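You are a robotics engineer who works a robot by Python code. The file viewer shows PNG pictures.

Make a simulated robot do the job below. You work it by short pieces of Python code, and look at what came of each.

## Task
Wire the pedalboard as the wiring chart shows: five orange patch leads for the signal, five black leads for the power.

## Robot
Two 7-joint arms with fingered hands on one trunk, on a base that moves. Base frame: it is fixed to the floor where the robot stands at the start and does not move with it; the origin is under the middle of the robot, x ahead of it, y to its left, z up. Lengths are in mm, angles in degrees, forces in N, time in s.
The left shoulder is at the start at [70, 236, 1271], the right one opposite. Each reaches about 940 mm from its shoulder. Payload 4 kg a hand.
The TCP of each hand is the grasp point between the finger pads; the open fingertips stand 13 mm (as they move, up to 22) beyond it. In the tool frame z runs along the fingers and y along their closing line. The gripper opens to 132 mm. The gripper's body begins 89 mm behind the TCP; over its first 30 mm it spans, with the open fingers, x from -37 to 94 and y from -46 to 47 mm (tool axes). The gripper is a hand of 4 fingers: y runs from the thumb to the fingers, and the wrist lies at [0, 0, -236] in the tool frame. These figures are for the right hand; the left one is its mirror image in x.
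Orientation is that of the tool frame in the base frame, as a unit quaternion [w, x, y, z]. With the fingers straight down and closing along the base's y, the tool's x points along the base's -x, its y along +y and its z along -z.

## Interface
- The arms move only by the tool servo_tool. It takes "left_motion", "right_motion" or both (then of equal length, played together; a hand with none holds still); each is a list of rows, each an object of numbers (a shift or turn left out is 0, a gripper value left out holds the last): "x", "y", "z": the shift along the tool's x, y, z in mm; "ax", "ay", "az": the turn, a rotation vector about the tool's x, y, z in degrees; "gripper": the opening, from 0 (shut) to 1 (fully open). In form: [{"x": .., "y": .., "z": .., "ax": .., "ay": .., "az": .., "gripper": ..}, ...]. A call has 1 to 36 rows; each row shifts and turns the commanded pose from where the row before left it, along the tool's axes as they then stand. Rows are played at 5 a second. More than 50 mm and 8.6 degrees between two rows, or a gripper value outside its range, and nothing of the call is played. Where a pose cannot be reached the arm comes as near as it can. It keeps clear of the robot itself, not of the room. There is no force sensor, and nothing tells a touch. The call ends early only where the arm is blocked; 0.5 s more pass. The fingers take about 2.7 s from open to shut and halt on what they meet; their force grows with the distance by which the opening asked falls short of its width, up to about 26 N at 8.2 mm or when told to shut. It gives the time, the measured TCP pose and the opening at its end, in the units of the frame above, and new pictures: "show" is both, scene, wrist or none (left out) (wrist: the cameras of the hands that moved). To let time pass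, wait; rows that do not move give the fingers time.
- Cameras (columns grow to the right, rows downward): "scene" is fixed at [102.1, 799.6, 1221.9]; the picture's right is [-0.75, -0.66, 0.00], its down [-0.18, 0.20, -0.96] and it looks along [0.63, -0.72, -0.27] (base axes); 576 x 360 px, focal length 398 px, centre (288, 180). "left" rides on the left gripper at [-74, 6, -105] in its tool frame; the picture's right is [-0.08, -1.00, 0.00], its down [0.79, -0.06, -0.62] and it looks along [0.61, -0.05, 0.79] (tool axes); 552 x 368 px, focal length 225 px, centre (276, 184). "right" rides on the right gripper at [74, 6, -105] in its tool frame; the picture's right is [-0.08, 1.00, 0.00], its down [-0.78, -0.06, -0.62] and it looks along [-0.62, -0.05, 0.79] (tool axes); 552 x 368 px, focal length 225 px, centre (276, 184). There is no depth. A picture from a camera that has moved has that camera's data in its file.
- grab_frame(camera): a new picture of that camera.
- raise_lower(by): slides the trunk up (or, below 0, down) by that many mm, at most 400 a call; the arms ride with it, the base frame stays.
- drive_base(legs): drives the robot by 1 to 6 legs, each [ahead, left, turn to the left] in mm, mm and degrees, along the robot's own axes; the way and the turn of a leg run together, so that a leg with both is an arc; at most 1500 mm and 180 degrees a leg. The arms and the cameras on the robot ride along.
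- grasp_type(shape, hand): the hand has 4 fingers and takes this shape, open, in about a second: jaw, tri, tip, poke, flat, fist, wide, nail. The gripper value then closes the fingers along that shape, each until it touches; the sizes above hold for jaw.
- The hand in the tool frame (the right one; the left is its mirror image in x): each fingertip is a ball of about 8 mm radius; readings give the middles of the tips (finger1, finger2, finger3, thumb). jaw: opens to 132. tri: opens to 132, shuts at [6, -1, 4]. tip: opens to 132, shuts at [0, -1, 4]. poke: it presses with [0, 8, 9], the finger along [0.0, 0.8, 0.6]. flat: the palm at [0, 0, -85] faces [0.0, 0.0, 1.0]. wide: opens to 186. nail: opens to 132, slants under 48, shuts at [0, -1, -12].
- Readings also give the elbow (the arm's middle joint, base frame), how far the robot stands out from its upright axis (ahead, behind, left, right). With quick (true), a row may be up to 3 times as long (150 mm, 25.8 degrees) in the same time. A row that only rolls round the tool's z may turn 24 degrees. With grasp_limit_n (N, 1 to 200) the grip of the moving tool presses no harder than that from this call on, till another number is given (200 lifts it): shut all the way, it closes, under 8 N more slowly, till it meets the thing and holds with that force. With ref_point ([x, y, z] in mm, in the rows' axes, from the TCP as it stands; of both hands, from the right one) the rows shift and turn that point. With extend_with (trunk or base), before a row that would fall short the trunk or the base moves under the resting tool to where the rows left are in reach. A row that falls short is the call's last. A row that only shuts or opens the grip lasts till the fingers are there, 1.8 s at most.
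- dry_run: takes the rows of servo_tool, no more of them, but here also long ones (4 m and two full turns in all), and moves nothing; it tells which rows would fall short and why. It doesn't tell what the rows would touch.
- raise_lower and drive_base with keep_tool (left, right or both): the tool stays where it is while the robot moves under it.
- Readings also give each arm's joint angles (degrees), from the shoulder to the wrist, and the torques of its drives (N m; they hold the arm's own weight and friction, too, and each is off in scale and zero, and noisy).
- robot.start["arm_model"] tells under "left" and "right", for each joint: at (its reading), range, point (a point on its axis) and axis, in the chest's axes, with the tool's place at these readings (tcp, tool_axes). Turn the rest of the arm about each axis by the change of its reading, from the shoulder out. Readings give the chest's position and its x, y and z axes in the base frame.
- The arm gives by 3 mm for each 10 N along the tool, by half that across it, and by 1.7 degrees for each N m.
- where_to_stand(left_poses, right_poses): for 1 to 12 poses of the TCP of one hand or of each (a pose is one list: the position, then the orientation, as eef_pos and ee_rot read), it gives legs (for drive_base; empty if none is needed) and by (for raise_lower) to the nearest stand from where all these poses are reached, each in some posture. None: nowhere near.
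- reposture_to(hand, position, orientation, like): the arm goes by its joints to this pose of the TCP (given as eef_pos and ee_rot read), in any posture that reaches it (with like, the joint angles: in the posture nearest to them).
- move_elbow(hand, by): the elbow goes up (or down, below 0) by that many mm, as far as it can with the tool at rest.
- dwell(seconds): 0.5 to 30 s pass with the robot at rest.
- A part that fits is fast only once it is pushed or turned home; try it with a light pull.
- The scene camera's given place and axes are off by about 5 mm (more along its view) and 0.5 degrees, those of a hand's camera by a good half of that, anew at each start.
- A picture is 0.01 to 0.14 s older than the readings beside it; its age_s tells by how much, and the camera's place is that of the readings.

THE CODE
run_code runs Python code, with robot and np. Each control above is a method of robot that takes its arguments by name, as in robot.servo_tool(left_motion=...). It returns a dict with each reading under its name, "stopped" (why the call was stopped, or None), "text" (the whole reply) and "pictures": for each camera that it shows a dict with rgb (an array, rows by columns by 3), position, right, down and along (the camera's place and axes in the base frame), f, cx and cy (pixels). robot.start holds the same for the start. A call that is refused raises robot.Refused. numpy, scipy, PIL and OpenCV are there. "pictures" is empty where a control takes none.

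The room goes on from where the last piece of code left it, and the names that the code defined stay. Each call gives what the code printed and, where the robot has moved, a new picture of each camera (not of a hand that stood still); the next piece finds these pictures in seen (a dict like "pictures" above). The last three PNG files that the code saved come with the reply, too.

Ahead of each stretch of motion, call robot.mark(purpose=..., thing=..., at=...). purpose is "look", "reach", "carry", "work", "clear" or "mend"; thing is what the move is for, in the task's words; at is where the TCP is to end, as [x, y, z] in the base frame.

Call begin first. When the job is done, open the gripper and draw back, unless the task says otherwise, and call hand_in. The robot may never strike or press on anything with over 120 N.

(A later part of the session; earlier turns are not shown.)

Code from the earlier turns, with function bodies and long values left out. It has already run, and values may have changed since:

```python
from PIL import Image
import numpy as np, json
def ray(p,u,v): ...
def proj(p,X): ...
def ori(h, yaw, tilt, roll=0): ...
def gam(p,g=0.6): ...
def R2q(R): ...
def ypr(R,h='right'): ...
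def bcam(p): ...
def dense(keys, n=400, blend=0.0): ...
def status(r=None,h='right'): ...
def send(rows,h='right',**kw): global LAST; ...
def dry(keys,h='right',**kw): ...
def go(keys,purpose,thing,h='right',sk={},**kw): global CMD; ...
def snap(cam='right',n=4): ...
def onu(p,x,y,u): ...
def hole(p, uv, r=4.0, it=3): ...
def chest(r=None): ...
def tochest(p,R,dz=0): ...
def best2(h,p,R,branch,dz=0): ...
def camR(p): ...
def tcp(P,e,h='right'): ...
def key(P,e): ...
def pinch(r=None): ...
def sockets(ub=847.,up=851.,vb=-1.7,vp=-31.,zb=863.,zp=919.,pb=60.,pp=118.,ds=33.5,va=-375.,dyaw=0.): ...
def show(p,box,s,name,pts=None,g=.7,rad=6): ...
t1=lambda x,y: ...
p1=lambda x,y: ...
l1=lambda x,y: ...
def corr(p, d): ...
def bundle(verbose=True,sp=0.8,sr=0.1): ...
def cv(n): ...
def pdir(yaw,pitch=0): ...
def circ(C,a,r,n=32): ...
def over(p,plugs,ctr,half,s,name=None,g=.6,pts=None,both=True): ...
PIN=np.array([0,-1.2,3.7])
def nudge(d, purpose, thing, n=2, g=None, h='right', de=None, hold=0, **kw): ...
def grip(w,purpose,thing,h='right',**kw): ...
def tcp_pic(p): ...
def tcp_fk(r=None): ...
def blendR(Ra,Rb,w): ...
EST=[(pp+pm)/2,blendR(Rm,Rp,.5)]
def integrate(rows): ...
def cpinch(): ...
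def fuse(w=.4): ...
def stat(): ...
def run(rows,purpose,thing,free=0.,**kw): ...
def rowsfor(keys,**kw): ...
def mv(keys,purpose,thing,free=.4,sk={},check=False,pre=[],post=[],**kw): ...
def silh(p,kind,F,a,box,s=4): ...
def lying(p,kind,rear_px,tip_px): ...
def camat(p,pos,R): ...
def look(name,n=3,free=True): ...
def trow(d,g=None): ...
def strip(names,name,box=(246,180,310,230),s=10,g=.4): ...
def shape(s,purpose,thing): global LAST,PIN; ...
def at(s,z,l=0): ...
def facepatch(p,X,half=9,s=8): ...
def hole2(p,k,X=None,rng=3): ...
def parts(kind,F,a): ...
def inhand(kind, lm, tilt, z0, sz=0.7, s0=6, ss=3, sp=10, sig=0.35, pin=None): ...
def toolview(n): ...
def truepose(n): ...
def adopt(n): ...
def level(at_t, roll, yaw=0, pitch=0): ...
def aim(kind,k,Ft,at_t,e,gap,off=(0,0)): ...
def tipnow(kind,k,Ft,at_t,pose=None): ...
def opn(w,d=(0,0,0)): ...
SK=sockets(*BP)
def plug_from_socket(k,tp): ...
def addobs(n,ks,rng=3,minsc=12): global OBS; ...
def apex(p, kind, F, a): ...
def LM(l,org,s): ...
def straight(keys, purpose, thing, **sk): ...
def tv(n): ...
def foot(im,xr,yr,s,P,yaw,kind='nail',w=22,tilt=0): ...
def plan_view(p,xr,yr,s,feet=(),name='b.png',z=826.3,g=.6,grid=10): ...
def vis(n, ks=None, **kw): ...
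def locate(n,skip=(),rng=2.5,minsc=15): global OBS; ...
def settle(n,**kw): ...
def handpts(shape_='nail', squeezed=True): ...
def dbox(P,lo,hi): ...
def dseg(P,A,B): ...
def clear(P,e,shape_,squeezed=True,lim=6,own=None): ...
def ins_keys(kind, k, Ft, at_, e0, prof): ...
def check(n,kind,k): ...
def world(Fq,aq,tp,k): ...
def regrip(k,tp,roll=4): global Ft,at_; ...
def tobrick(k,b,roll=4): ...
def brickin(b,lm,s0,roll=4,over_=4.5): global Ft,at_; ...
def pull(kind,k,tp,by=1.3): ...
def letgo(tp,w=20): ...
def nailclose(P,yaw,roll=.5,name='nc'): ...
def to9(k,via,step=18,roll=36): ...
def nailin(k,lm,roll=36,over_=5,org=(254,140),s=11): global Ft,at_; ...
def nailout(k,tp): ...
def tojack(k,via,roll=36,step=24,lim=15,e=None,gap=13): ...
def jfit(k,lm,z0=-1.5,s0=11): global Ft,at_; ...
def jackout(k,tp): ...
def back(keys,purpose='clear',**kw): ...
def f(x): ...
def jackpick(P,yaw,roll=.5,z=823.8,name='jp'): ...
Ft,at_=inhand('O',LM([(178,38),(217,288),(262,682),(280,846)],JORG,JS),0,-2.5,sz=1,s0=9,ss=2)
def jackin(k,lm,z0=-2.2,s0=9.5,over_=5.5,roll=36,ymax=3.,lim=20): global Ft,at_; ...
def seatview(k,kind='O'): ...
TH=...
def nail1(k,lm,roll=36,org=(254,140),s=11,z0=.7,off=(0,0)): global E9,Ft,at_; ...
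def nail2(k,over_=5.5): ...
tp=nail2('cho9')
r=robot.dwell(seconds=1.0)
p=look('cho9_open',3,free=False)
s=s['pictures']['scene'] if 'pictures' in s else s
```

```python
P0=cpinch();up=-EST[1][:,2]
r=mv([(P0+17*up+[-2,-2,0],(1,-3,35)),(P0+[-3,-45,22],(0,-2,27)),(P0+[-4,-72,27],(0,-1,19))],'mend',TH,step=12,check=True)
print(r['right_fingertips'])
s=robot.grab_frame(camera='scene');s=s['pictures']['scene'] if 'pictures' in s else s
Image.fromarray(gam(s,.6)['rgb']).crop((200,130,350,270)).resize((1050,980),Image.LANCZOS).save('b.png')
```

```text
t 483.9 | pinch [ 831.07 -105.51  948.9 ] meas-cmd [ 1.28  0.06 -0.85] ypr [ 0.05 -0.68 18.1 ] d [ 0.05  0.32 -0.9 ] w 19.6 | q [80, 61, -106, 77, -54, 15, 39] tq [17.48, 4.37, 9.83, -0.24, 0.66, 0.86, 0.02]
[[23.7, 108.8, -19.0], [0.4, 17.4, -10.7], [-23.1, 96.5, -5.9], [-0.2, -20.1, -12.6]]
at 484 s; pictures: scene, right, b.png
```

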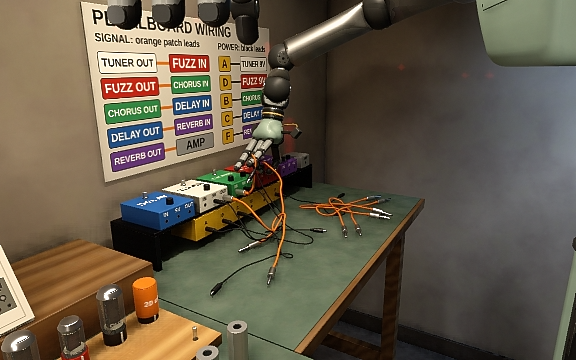

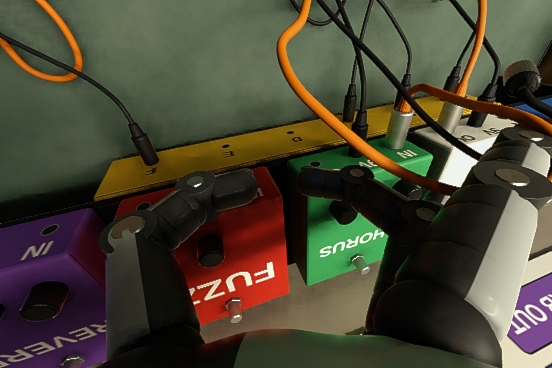

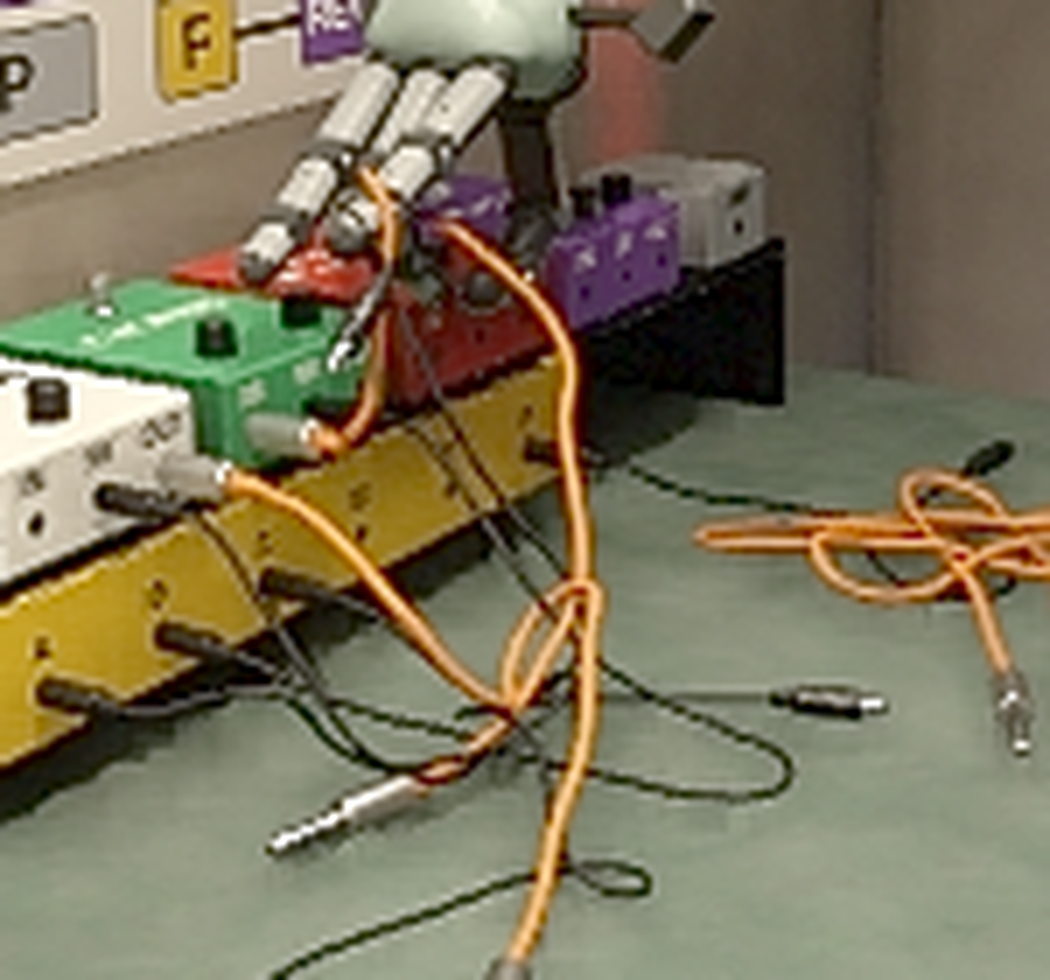

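```python
r=mv([((826,-100,962),(0,0,0)),((822,-102,1000),(0,0,-26)),((818,-102,1022),(0,0,-30))],'mend',TH,step=16,check=True)
print(r['right_fingertips'])
s=robot.grab_frame(camera='scene');s=s['pictures']['scene'] if 'pictures' in s else s
Image.fromarray(gam(s,.6)['rgb']).crop((200,110,350,270)).resize((900,960),Image.LANCZOS).save('b.png')
```

```text
t 488.2 | pinch [ 820.02 -104.21 1025.06] meas-cmd [ 2.   -2.2   3.05] ypr [ -0.18  -0.04 -29.91] d [-0.18 -0.04  0.09] w 19.6 | q [99, 30, -132, 77, -83, 4, 65] tq [20.69, -0.31, 5.82, -2.28, -1.12, -0.19, 0.0]
[[23.1, 101.2, -11.0], [0.4, 17.4, -10.7], [-23.1, 96.5, -5.9], [-0.2, -20.1, -12.6]]
at 488 s; pictures: scene, right, b.png
```

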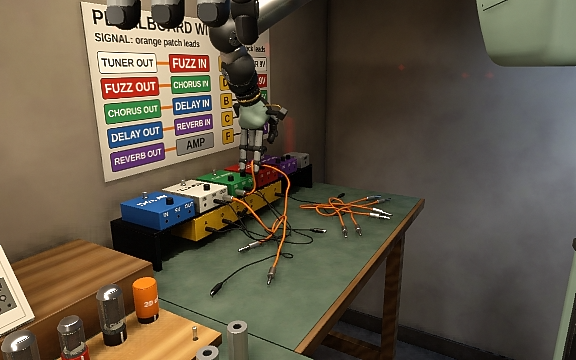

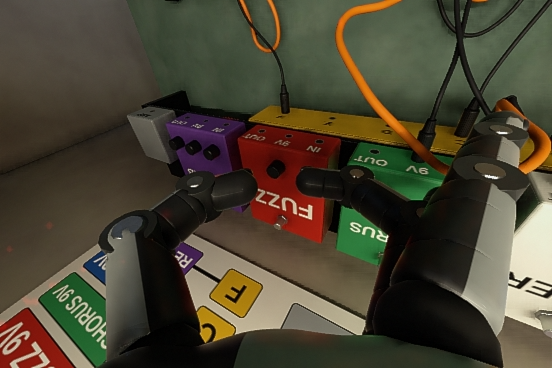

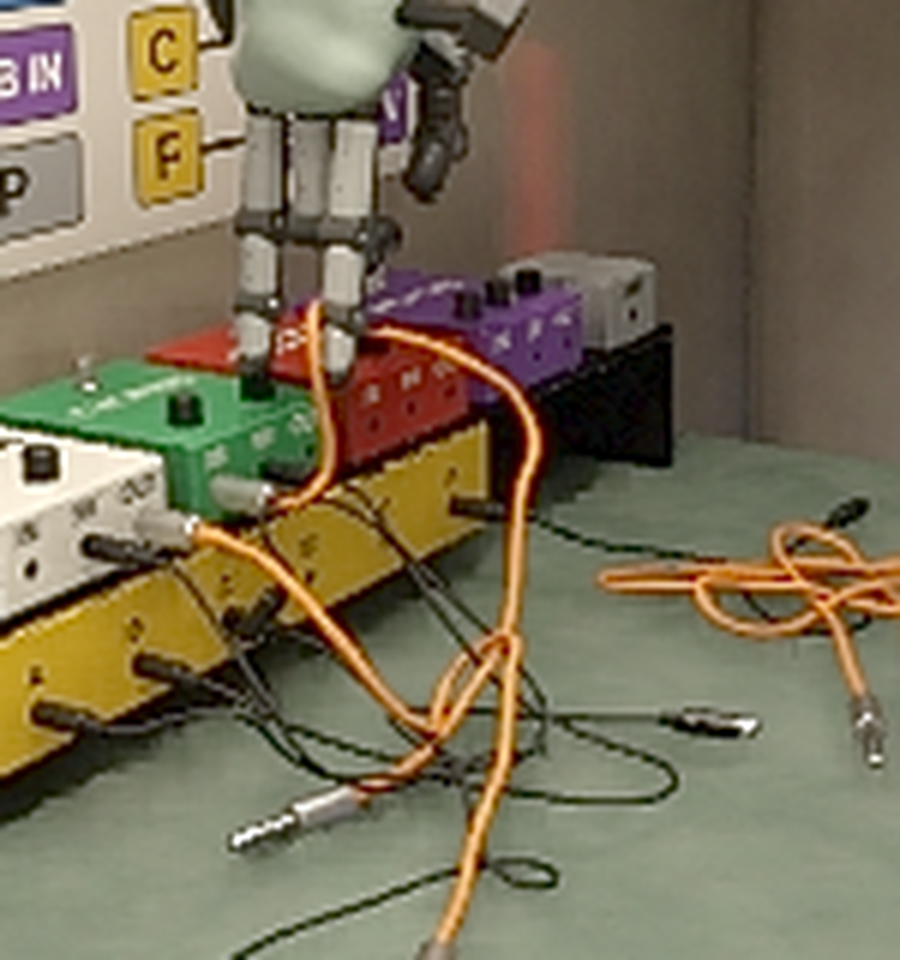

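```python
r=mv([((822,-102,1078),(0,0,-30))],'mend',TH,step=14,check=True)
s=robot.grab_frame(camera='scene');s=s['pictures']['scene'] if 'pictures' in s else s
Image.fromarray(gam(s,.6)['rgb']).crop((200,130,350,290)).resize((1050,1120),Image.LANCZOS).save('b.png')
```

```text
t 489.7 | pinch [ 819.96 -101.36 1079.67] meas-cmd [-2.05  0.66  1.65] ypr [ -0.06  -0.06 -29.8 ] d [-0.06 -0.06  0.2 ] w 19.6 | q [109, 28, -139, 82, -82, 12, 66] tq [20.29, -1.46, 5.41, -2.81, -1.13, -0.07, -0.02]
at 490 s; pictures: scene, right, b.png
```

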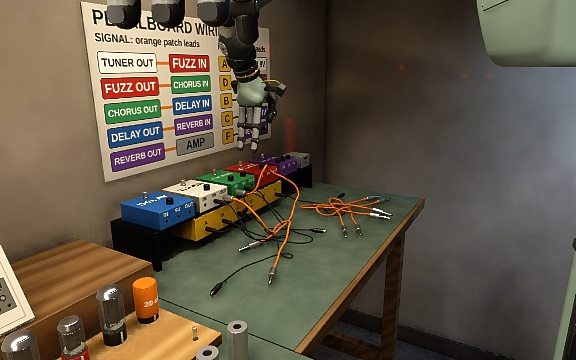

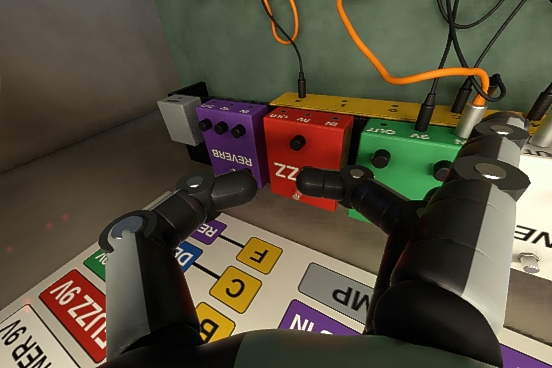

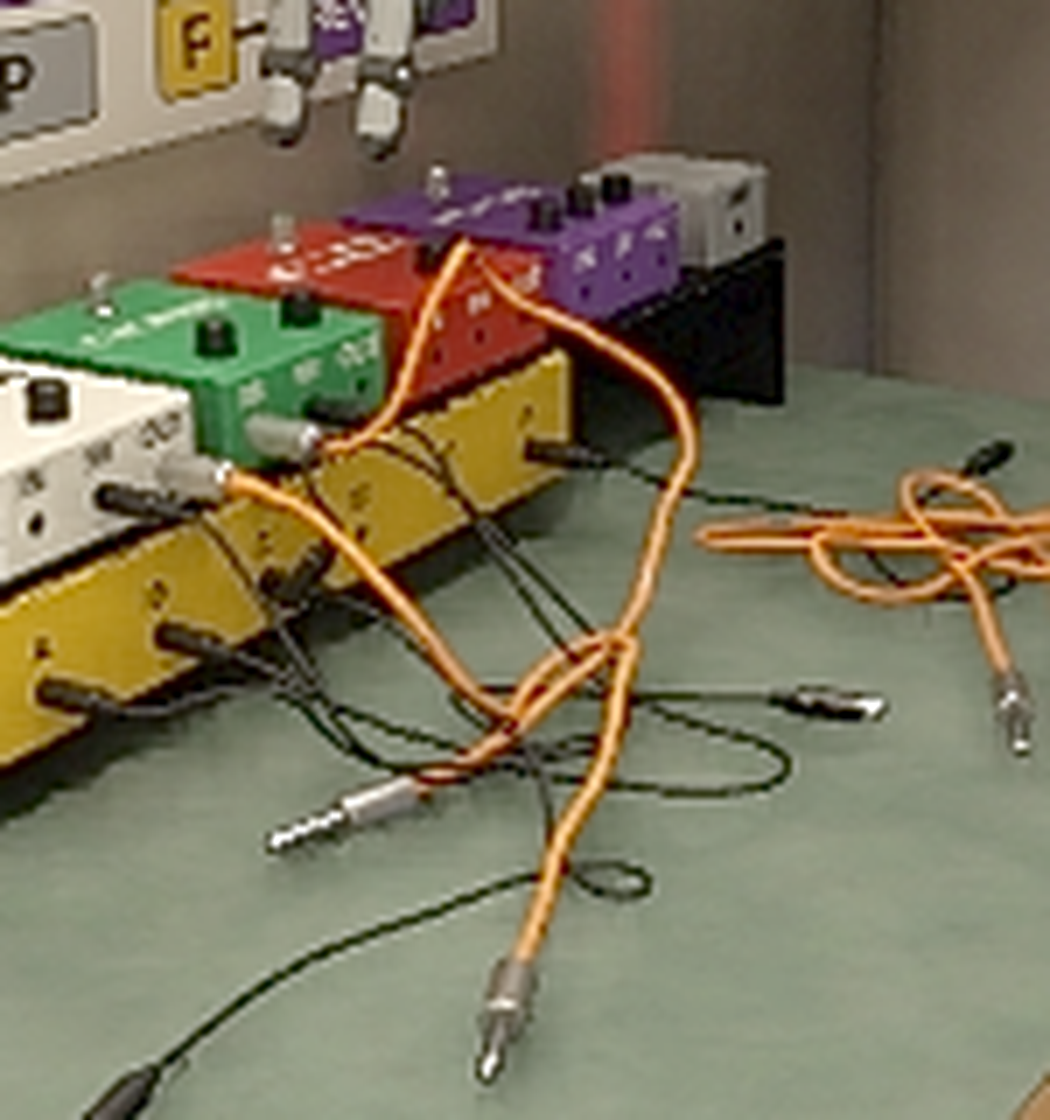

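```python
r=mv([((740,-65,1065),(0,-1,-15)),((640,-25,985),(0,-4,0))],'look',TH,step=36,check=True,g=.7,gspan=(0,.05))
p=look('heap4',4);settle('heap4')
plan_view(tv('heap4'),(560,880),(-240,260),2.7,[],grid=20,z=824.5,g=.55)
Image.fromarray(gam(p,.6)['rgb']).crop((130,20,430,330)).resize((1200,1240),Image.LANCZOS).save('a.png')
```

```text
t 492.0 | pinch [639.02 -24.48 986.68] meas-cmd [-0.98  0.53  1.68] ypr [ 0.13 -4.13  0.17] d [ 0.13 -0.13  0.17] w 90.8 | q [98, 53, -124, 119, -63, -5, 84] tq [14.97, -0.48, 7.3, 1.43, 0.08, 0.2, 0.02]
sockets ['choO'] worst px 0.04 | true-cmd [-0.01  0.12  0.56]
at 492 s; pictures: scene, right, b.png, a.png
```

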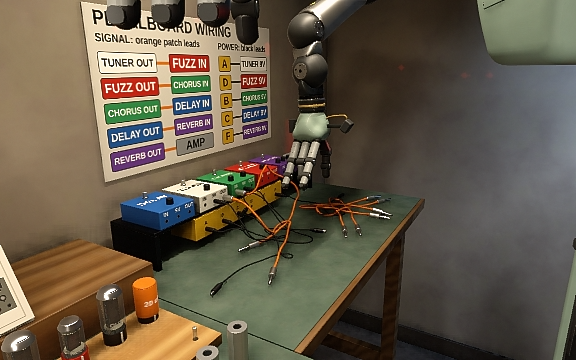

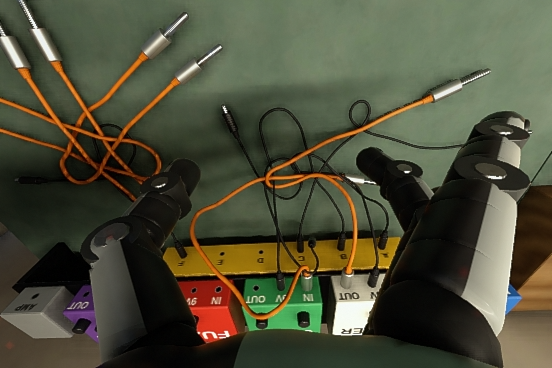

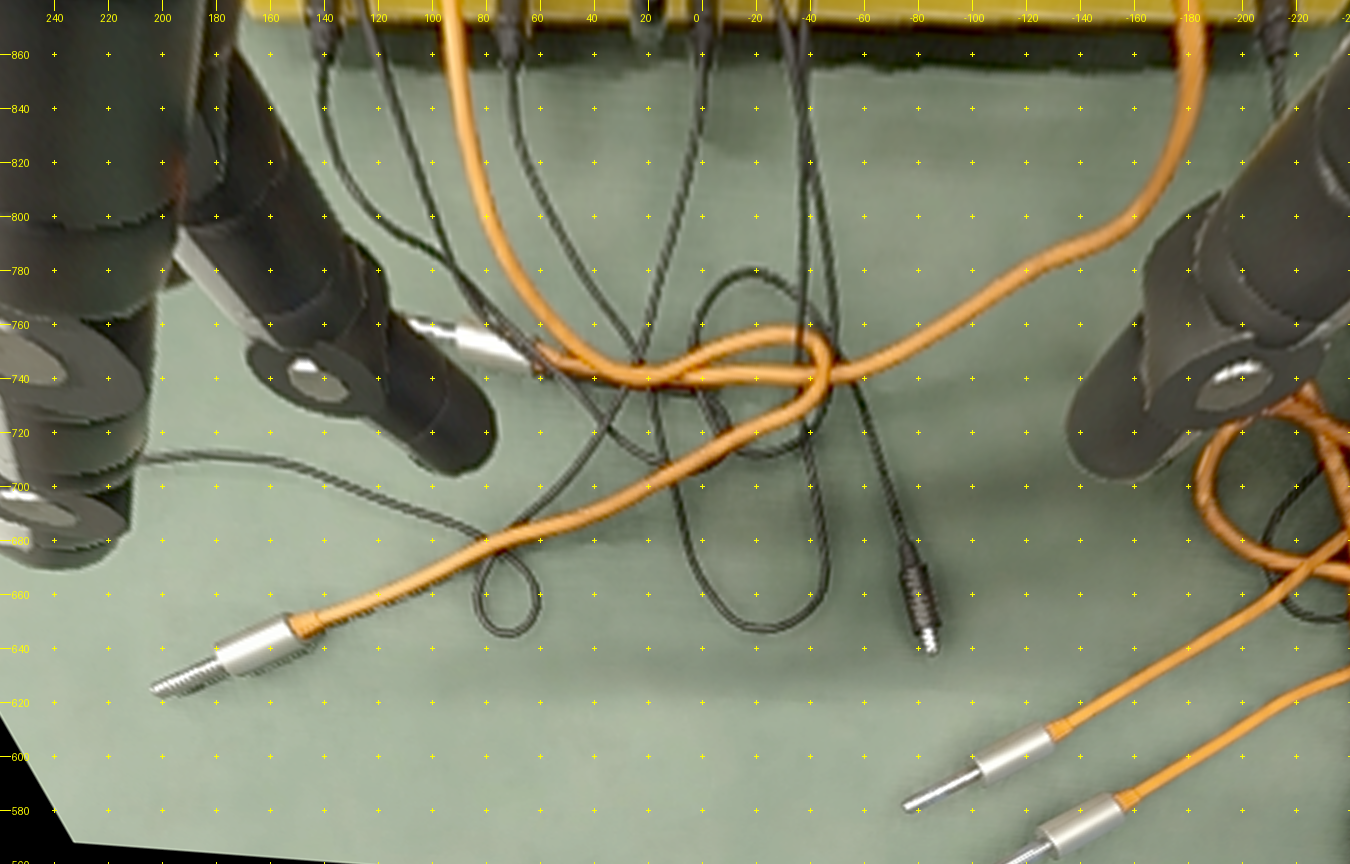

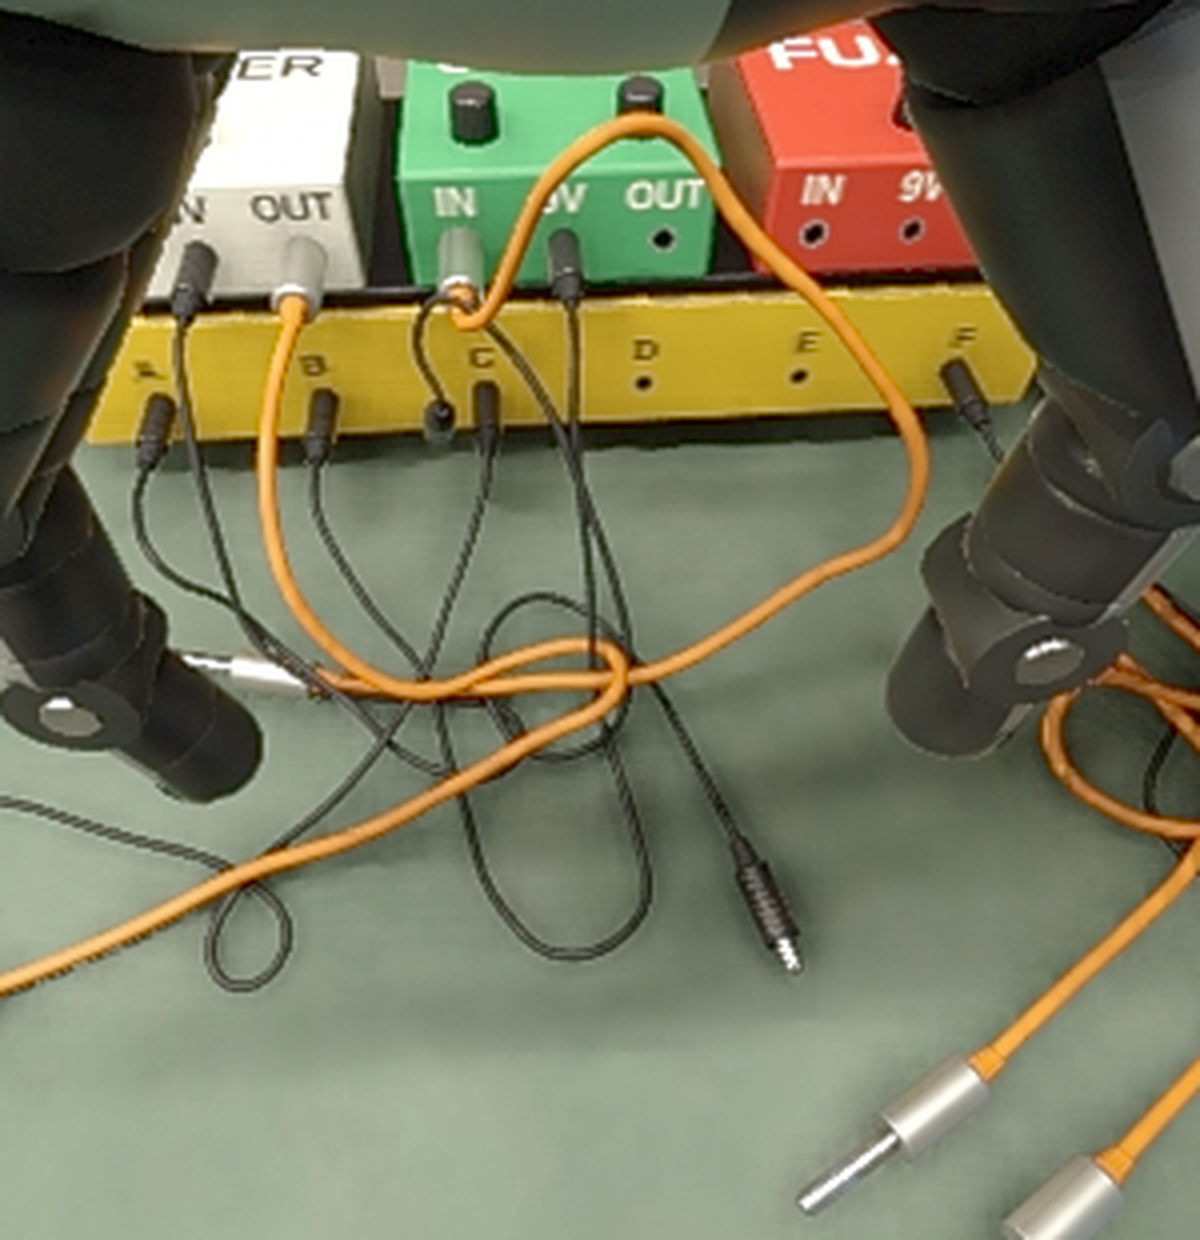

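```python
import inspect
print(cpinch(),ypr(EST[1]))
sc=snap('scene',6)
show(sc,(0,0,576,360),2.6,'a.png',g=.8)
p=look('heap5',5)
show(p,(0,0,552,368),2.6,'b.png',g=.6)
plan_view(tv('heap5'),(540,860),(-260,200),3.2,name='c.png',grid=20)
```

```text
[639.48 -24.8  986.57] [ 0.06 -4.09  0.09]
at 492 s; pictures: a.png, b.png, c.png
```

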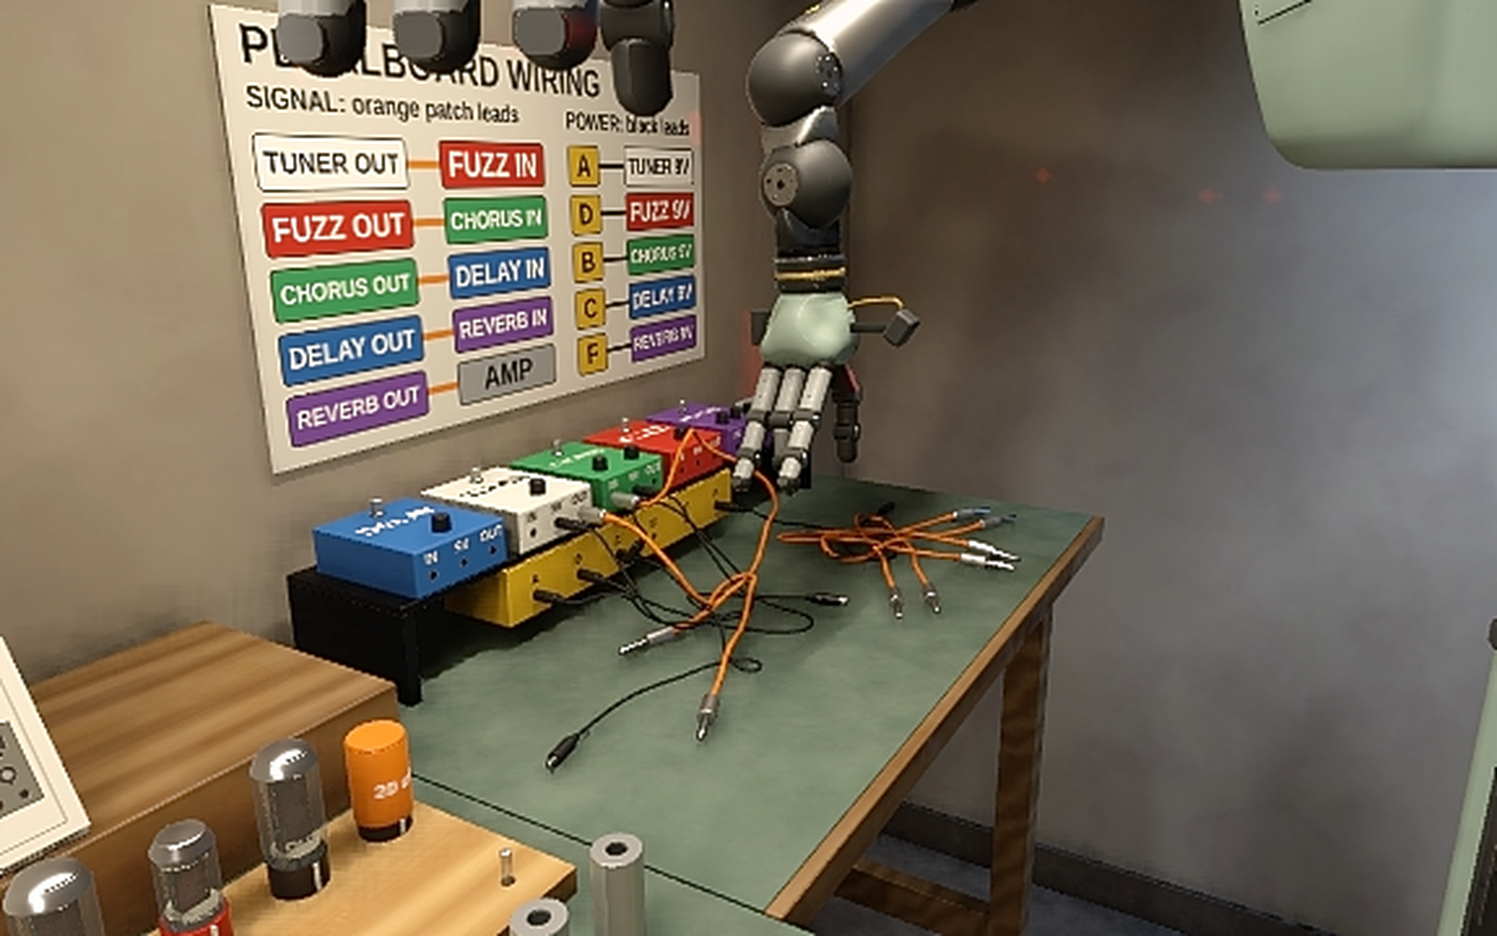

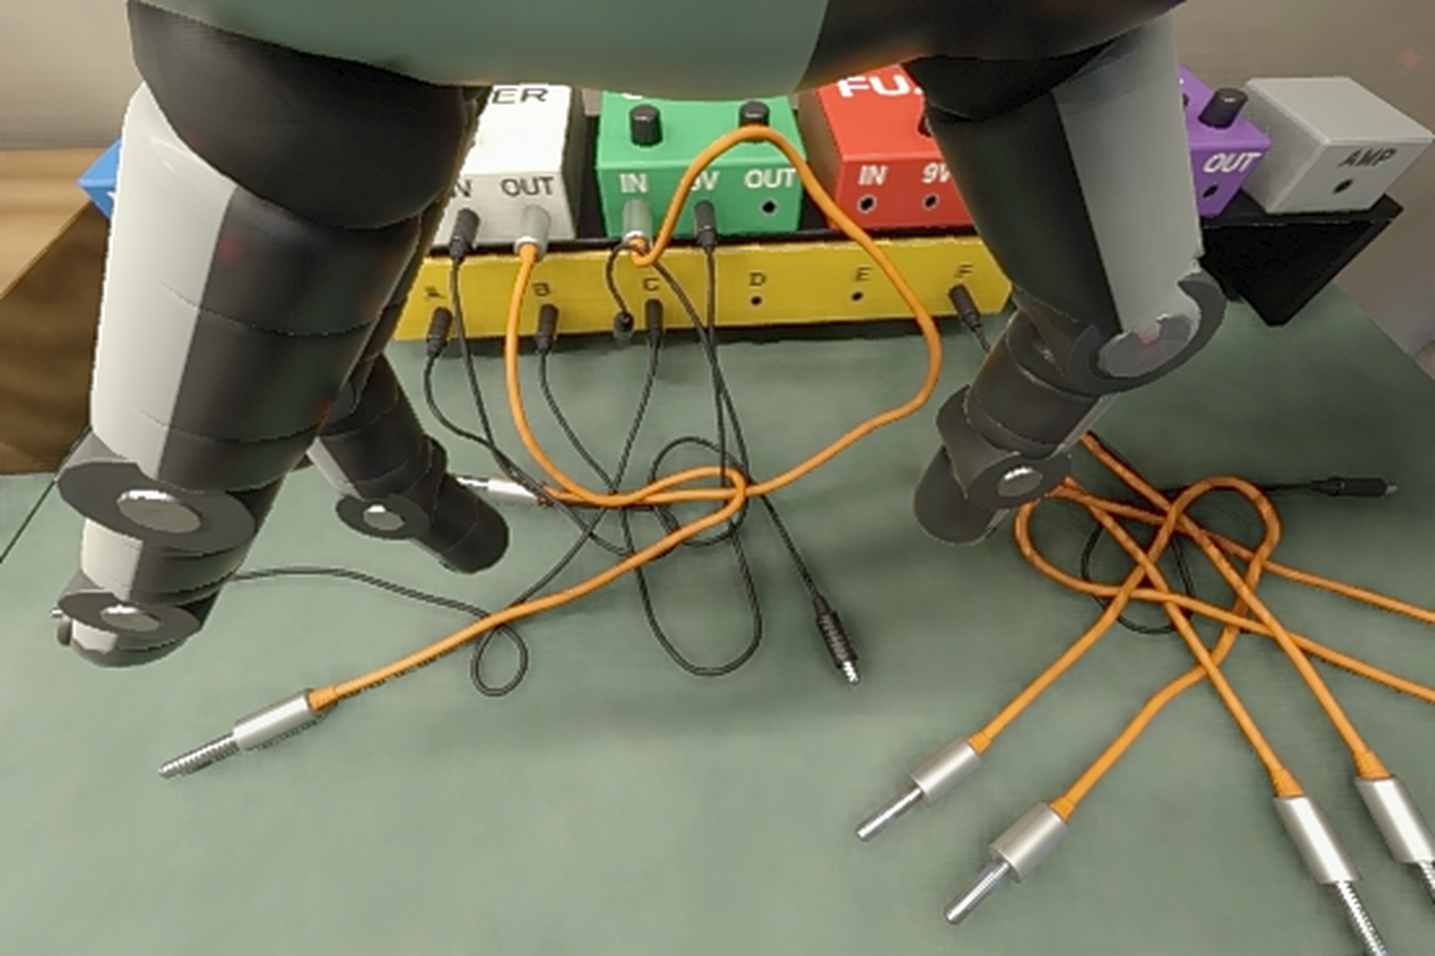

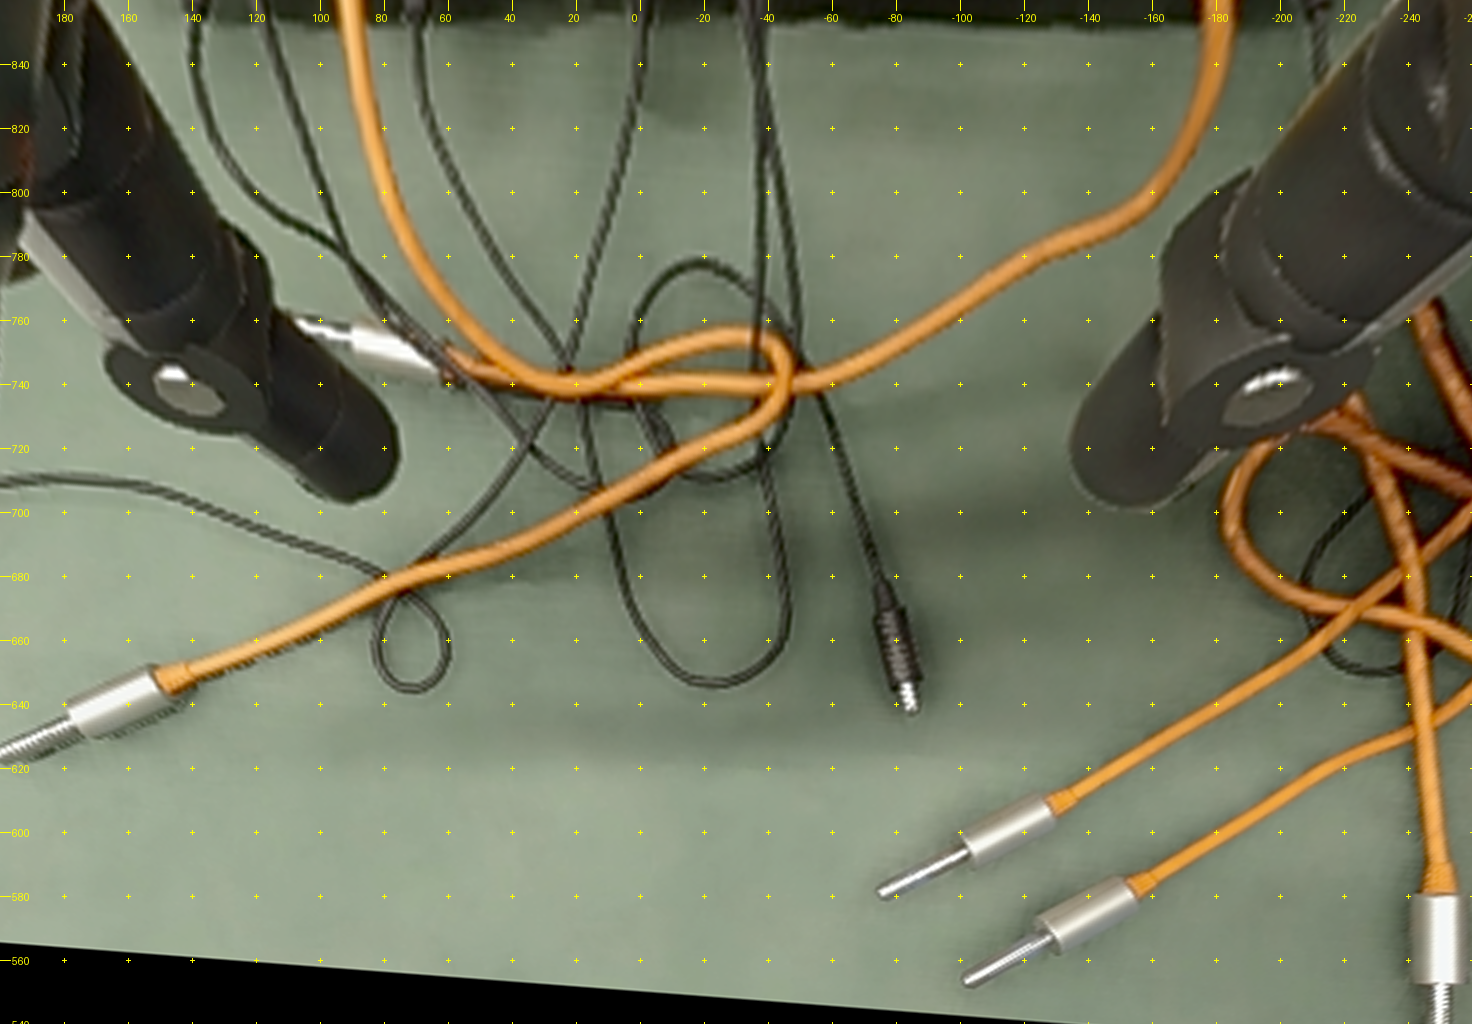

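```python
sc=snap('scene',12)
show(sc,(215,150,335,270),9,'a.png',g=.7)
p=tv('heap5')
show(p,(170,30,390,230),6,'b.png',g=.55)
```

```text
at 492 s; pictures: a.png, b.png
```

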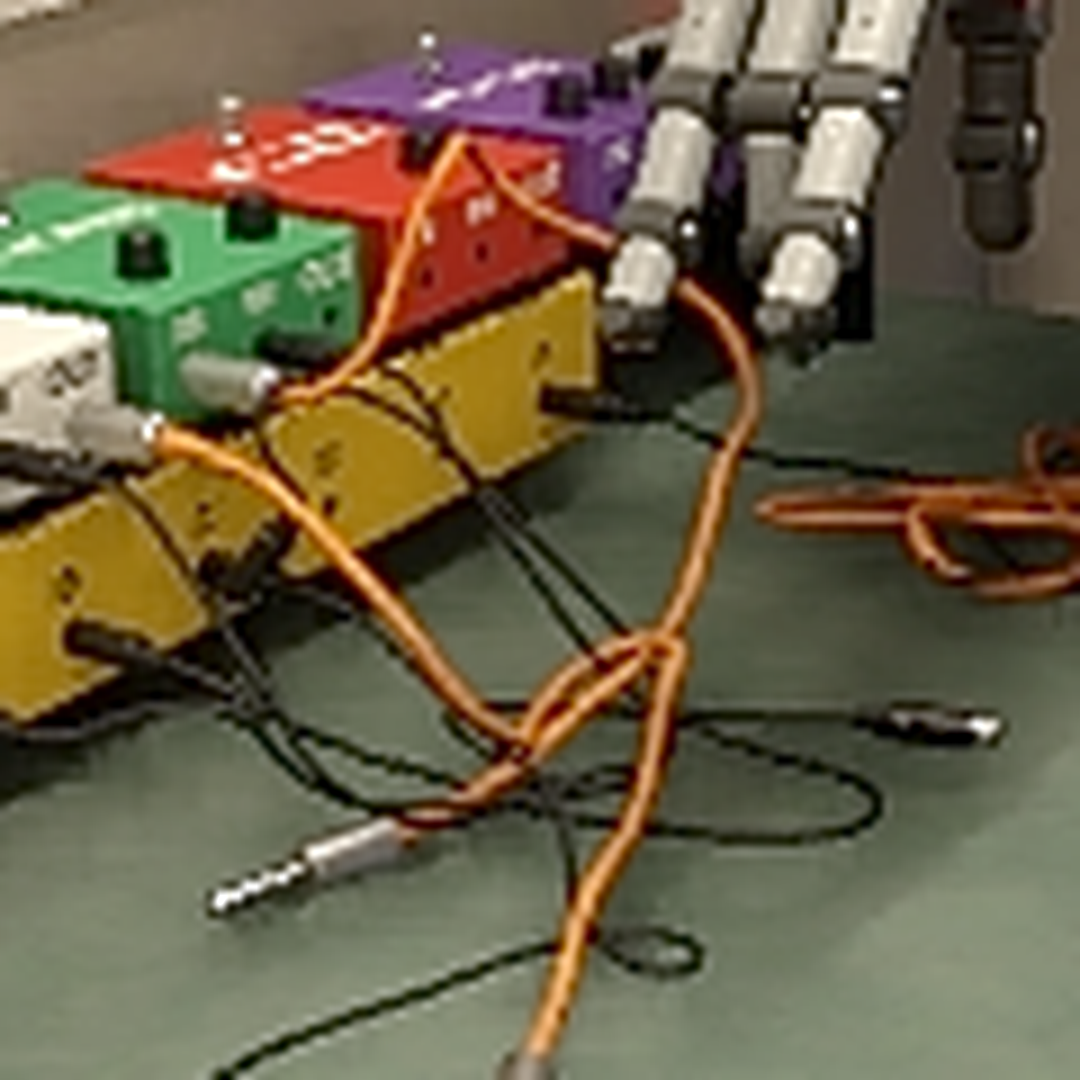

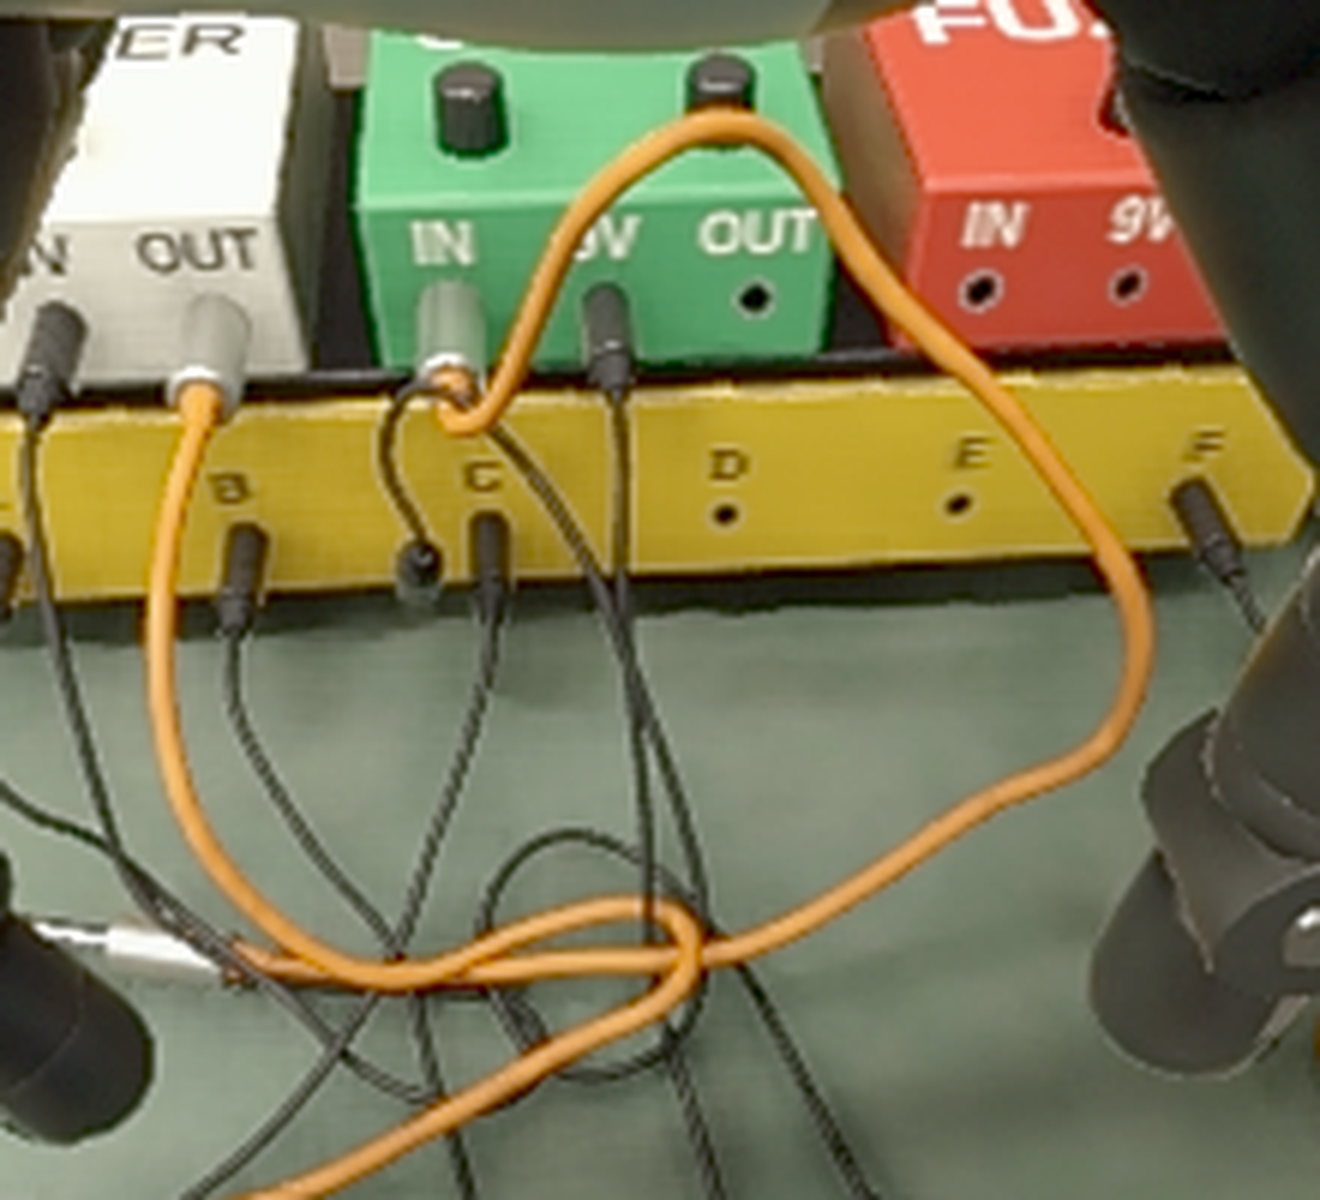

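```python
S9=lambda x,y:np.array([215+x/9,150+y/9]); H6=lambda x,y:np.array([170+x/6,30+y/6])
for k,q in dict(choO=(329,316),fuzI=(428,275),fuz9=(483,252),D=(330,507)).items(): print(k,proj(sc,SK[k])-S9(*q))
for k,q in dict(choO=(755,298),fuzI=(980,290),fuz9=(1128,285),D=(725,514),E=(958,505)).items(): print(k,proj(p,SK[k])-H6(*q))
sO1=[(285,395),(330,385),(370,345),(392,290),(415,220),(440,175),(462,140),(485,165),(510,195),(560,225),(610,242),(685,290),(725,325),(748,370),(750,410),(725,470),(708,540),(688,600),(660,650),(600,695),(545,745),(490,790),(420,820)]
hO1=[(452,385),(460,422),(490,410),(520,345),(555,250),(600,190),(660,145),(725,125),(790,155),(835,215),(880,285),(960,360),(1040,460),(1110,550),(1140,630),(1130,700),(1100,750),(1000,795),(900,865),(800,925),(720,955),(620,962),(500,970),(400,975),(290,968),(235,960)]
from scipy.interpolate import splprep,splev
def dense(pts,f,n=400):
    P=np.array([f(*q) for q in pts]);t,_=splprep(P.T,s=0,k=2);return np.array(splev(np.linspace(0,1,n),t)).T
def match(sc,sp,p,hp,off=np.zeros(2)):
    A=[ray(sc,*(q+off)) for q in sp];B=[ray(p,*q) for q in hp]
    C=np.zeros((len(A),len(B)));X=np.zeros((len(A),len(B),3))
    oa,ob=A[0][0],B[0][0];da=np.array([a[1] for a in A])[:,None];db=np.array([b[1] for b in B])[None]
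    n=np.cross(da,db);nn=(n*n).sum(-1);w=ob-oa
    ta=(np.cross(w,db)*n).sum(-1)/nn;tb=(np.cross(w,da)*n).sum(-1)/nn
    Xa=oa+da*ta[...,None];Xb=ob+db*tb[...,None];C=np.linalg.norm(Xa-Xb,axis=-1)
    D=np.full(C.shape,1e9);D[0,0]=C[0,0]
    for i in range(len(A)):
        for j in range(len(B)):
            if i or j:D[i,j]=C[i,j]**2+min(D[i-1,j] if i else 1e9,D[i,j-1] if j else 1e9,D[i-1,j-1]-.5 if i and j else 1e9)
    i,j=len(A)-1,len(B)-1;path=[]
    while i or j:
        path.append((i,j));c=[(D[i-1,j-1] if i and j else 1e18,i-1,j-1),(D[i-1,j] if i else 1e18,i-1,j),(D[i,j-1] if j else 1e18,i,j-1)];_,i,j=min(c)
    path=path[::-1];return np.array([Xb[i,j] for i,j in path]),np.array([C[i,j] for i,j in path])
off=np.mean([proj(sc,SK[k])-S9(*q) for k,q in dict(choO=(329,316),fuzI=(428,275),fuz9=(483,252),D=(330,507)).items()],0)
X,C=match(sc,dense(sO1,S9,200),p,dense(hO1,H6,200),off)
s=np.r_[0,np.cumsum(np.linalg.norm(np.diff(X,axis=0),axis=1))]
for i in range(0,len(X),10):print(i,X[i].round(0),round(C[i],1))
O1X=X
```

```text
choO [0.34 0.73]
fuzI [-0.17  0.87]
fuz9 [0.22 0.68]
D [0.08 0.42]
choO [-0.17  0.13]
fuzI [-0.09  0.04]
fuz9 [-0.22 -0.05]
D [-0.06  0.09]
E [-0.06 -0.16]
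0 [818.   0. 920.] 0.2
10 [801.  -5. 928.] 0.6
20 [795. -13. 941.] 0.7
30 [791. -18. 958.] 0.2
40 [788. -26. 973.] 0.8
50 [786. -37. 984.] 0.8
60 [791. -52. 984.] 0.2
70 [792. -67. 972.] 0.3
80 [787. -78. 959.] 0.4
90 [777. -91. 951.] 0.3
100 [ 764. -102.  943.] 0.8
110 [ 756. -116.  930.] 0.6
120 [ 745. -124.  916.] 0.5
130 [ 737. -122.  899.] 0.1
140 [ 732. -105.  892.] 0.5
150 [732. -95. 883.] 0.1
160 [728. -81. 871.] 0.2
170 [724. -62. 859.] 0.2
180 [723. -50. 853.] 1.1
190 [730. -42. 841.] 0.6
200 [732. -18. 839.] 0.0
210 [736.  -1. 831.] 0.0
220 [739.  20. 828.] 0.4
230 [742.  40. 827.] 0.3
at 492 s; pictures: none, as the robot has not moved
```

```python
import time;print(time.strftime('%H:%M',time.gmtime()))
TH='orange patch lead (chorus in to fuzz out)'
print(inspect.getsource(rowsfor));print(PIN)
e=(100,-20,0);Pc=np.array([726.,-72,865]);up=-ori('right',*e)[:,2];print(up)
r=mv([((672,-55,925),(75,-14,0)),(Pc+30*up,e)],'reach',TH,step=26,g=32/132,gspan=(0,.7),check=True)
p=look('o1p',4)
show(p,(0,0,552,368),2.6,'b.png',g=.6,pts={str(i):O1X[i] for i in range(120,235,10)})
```

```text
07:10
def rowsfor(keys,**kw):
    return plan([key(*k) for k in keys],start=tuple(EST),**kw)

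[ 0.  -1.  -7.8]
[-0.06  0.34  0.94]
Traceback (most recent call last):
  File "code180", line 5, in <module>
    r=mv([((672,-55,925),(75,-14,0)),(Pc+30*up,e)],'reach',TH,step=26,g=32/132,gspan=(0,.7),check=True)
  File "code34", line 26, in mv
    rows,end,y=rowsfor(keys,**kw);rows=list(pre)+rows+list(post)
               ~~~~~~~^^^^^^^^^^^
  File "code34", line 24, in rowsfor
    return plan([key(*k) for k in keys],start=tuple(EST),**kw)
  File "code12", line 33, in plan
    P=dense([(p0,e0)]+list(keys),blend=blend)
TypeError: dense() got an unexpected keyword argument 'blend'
at 492 s; pictures: none, as the robot has not moved
```

```python
import linecache, ast
defs={}
for i in range(1,181):
    src=''.join(linecache.getlines('code%d'%i))
    if not src:continue
    try:t=ast.parse(src)
    except Exception:continue
    for n in t.body:
        if isinstance(n,ast.FunctionDef):defs.setdefault(n.name,[]).append((i,ast.get_source_segment(src,n)))
print([(k,[i for i,_ in v]) for k,v in defs.items()])
for i,s_ in defs['dense']:print(i,s_)
```

```text
[('crop', [1]), ('ray', [2]), ('proj', [2]), ('tri', [2]), ('onz', [2]), ('avg', [2]), ('ortho', [3]), ('rodr', [5]), ('Rz', [5]), ('Ry', [5]), ('Rx', [5]), ('ori', [5]), ('b2w', [5]), ('w2b', [5]), ('best', [5, 6]), ('ik2', [6]), ('gam', [7]), ('rot180', [10]), ('q2R', [12]), ('R2q', [12]), ('meas', [12]), ('ypr', [12]), ('bcam', [12]), ('dense', [12, 179]), ('plan', [12]), ('status', [12]), ('send', [12]), ('dry', [12]), ('go', [12]), ('snap', [13]), ('onu', [14]), ('hole', [14]), ('chest', [15]), ('tochest', [15]), ('best2', [15]), ('camR', [20]), ('tcp', [21]), ('key', [21]), ('pinch', [21]), ('sockets', [23]), ('show', [23]), ('corr', [24]), ('bundle', [24]), ('cv', [25]), ('pdir', [25]), ('circ', [25]), ('parts', [25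, 47]), ('over', [25]), ('nudge', [27]), ('grip', [28]), ('tcp_pic', [30]), ('tcp_fk', [30]), ('blendR', [34]), ('integrate', [34]), ('cpinch', [34]), ('fuse', [34]), ('stat', [34]), ('run', [34]), ('rowsfor', [34]), ('mv', [34]), ('silh', [38]), ('lying', [38]), ('camat', [39]), ('look', [39]), ('trow', [40]), ('strip', [40]), ('shape', [42]), ('at', [43]), ('facepatch', [46]), ('hole2', [46]), ('addobs', [46, 53]), ('apex', [46, 47, 55]), ('f', [47, 146]), ('inhand', [47]), ('toolview', [47]), ('truepose', [48]), ('adopt', [48]), ('level', [48]), ('aim', [48]), ('tipnow', [48]), ('opn', [51]), ('plug_from_socket', [52]), ('LM', [55]), ('straight', [56]), ('check', [56, 63]), ('tv', [59]), ('foot', [59]), ('plan_view', [59]), ('vis', [61]), ('locate', [61]), ('settle', [61]), ('handpts', [62]), ('dbox', [62]), ('dseg', [62]), ('clear', [62]), ('ins_keys', [63]), ('world', [64]), ('regrip', [66]), ('tobrick', [66]), ('brickin', [67]), ('pull', [67]), ('letgo', [68]), ('nailclose', [71]), ('to9', [71]), ('nailin', [72]), ('nailout', [116]), ('tojack', [128, 133]), ('jfit', [134]), ('jackin', [135, 156]), ('jackout', [136]), ('back', [137]), ('jackpick', [144, 153]), ('seatview', [157]), ('nail1', [167]), ('nail2', [167]), ('match', [179])]
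12 def dense(keys,n=400,blend=0.0):
    # keys: list of (pos, (yaw,tilt,roll)); returns finely sampled path with rounded corners
    K=np.array([np.r_[k[0],k[1]] for k in keys],float)
    seg=np.maximum(np.linalg.norm(np.diff(K[:,:3],axis=0),axis=1),np.linalg.norm(np.diff(K[:,3:],axis=0),axis=1)*5.5)+1e-6
    s=np.r_[0,np.cumsum(seg)];t=np.linspace(0,s[-1],n)
    P=np.stack([np.interp(t,s,K[:,i]) for i in range(6)],1)
    if blend>0 and len(keys)>2:
        w=int(min(blend,seg[0],seg[-1])/s[-1]*n)
        if w>0:
            E=np.vstack([2*P[0]-P[w:0:-1],P,2*P[-1]-P[-2:-w-2:-1]])
            k=np.ones(2*w+1)/(2*w+1)
            P=np.stack([np.convolve(E[:,i],k,'valid') for i in range(6)],1)
    return P
179 def dense(pts,f,n=400):
    P=np.array([f(*q) for q in pts]);t,_=splprep(P.T,s=0,k=2);return np.array(splev(np.linspace(0,1,n),t)).T
at 492 s; pictures: none, as the robot has not moved
```

```python
curve2d=dense
exec(defs['dense'][0][1])
import dis,types
used=set()
def gl(co):
    for ins in dis.get_instructions(co):
        if ins.opname in('LOAD_GLOBAL',):used.add(ins.argval)
    for c_ in co.co_consts:
        if isinstance(c_,types.CodeType):gl(c_)
for k_ in defs:
    if isinstance(globals().get(k_),types.FunctionType):gl(globals()[k_].__code__)
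import builtins
print(sorted(u for u in used if u not in defs and not hasattr(builtins,u)))
```

```text
['ARM', 'B', 'B0', 'BA', 'CP', 'CR', 'DC', 'E9', 'EST', 'FT', 'Ft', 'GEO', 'GR', 'Image', 'ImageDraw', 'JORG', 'JS', 'KNOB', 'LAST', 'OBS', 'PIN', 'PLUGGED', 'PNAIL', 'PTIP', 'R0h', 'RB', 'Rot', 'SK', 'TC', 'TH', 'TIE', 'V', 'YAW', 'ZT', 'a', 'at_', 'cv2', 'least_squares', 'lft', 'np', 'robot']
at 492 s; pictures: none, as the robot has not moved
```

```python
for k_ in defs:
    f_=globals().get(k_)
    if isinstance(f_,types.FunctionType) and any(i.opname=='LOAD_GLOBAL' and i.argval in('a','B','lft') for i in dis.get_instructions(f_.__code__)):print(k_)
e=(100,-20,0);Pc=np.array([726.,-72,865]);up=-ori('right',*e)[:,2]
r=mv([((672,-55,925),(75,-14,0)),(Pc+30*up,e)],'reach',TH,step=26,g=32/132,gspan=(0,.7),check=True)
p=look('o1p',4)
show(p,(0,0,552,368),2.6,'b.png',g=.6,pts={str(i):O1X[i] for i in range(120,235,10)})
```

```text
at
t 497.2 | pinch [724.   -63.67 891.83] meas-cmd [-0.2  -1.77 -1.36] ypr [ 99.83 -20.1   -0.29] d [-0.17 -0.1  -0.29] w 32.2 | q [85, 35, -127, 92, -69, -13, -19] tq [18.26, 1.54, 5.81, 0.36, -0.74, -0.14, 0.07]
at 497 s; pictures: scene, right, b.png
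```

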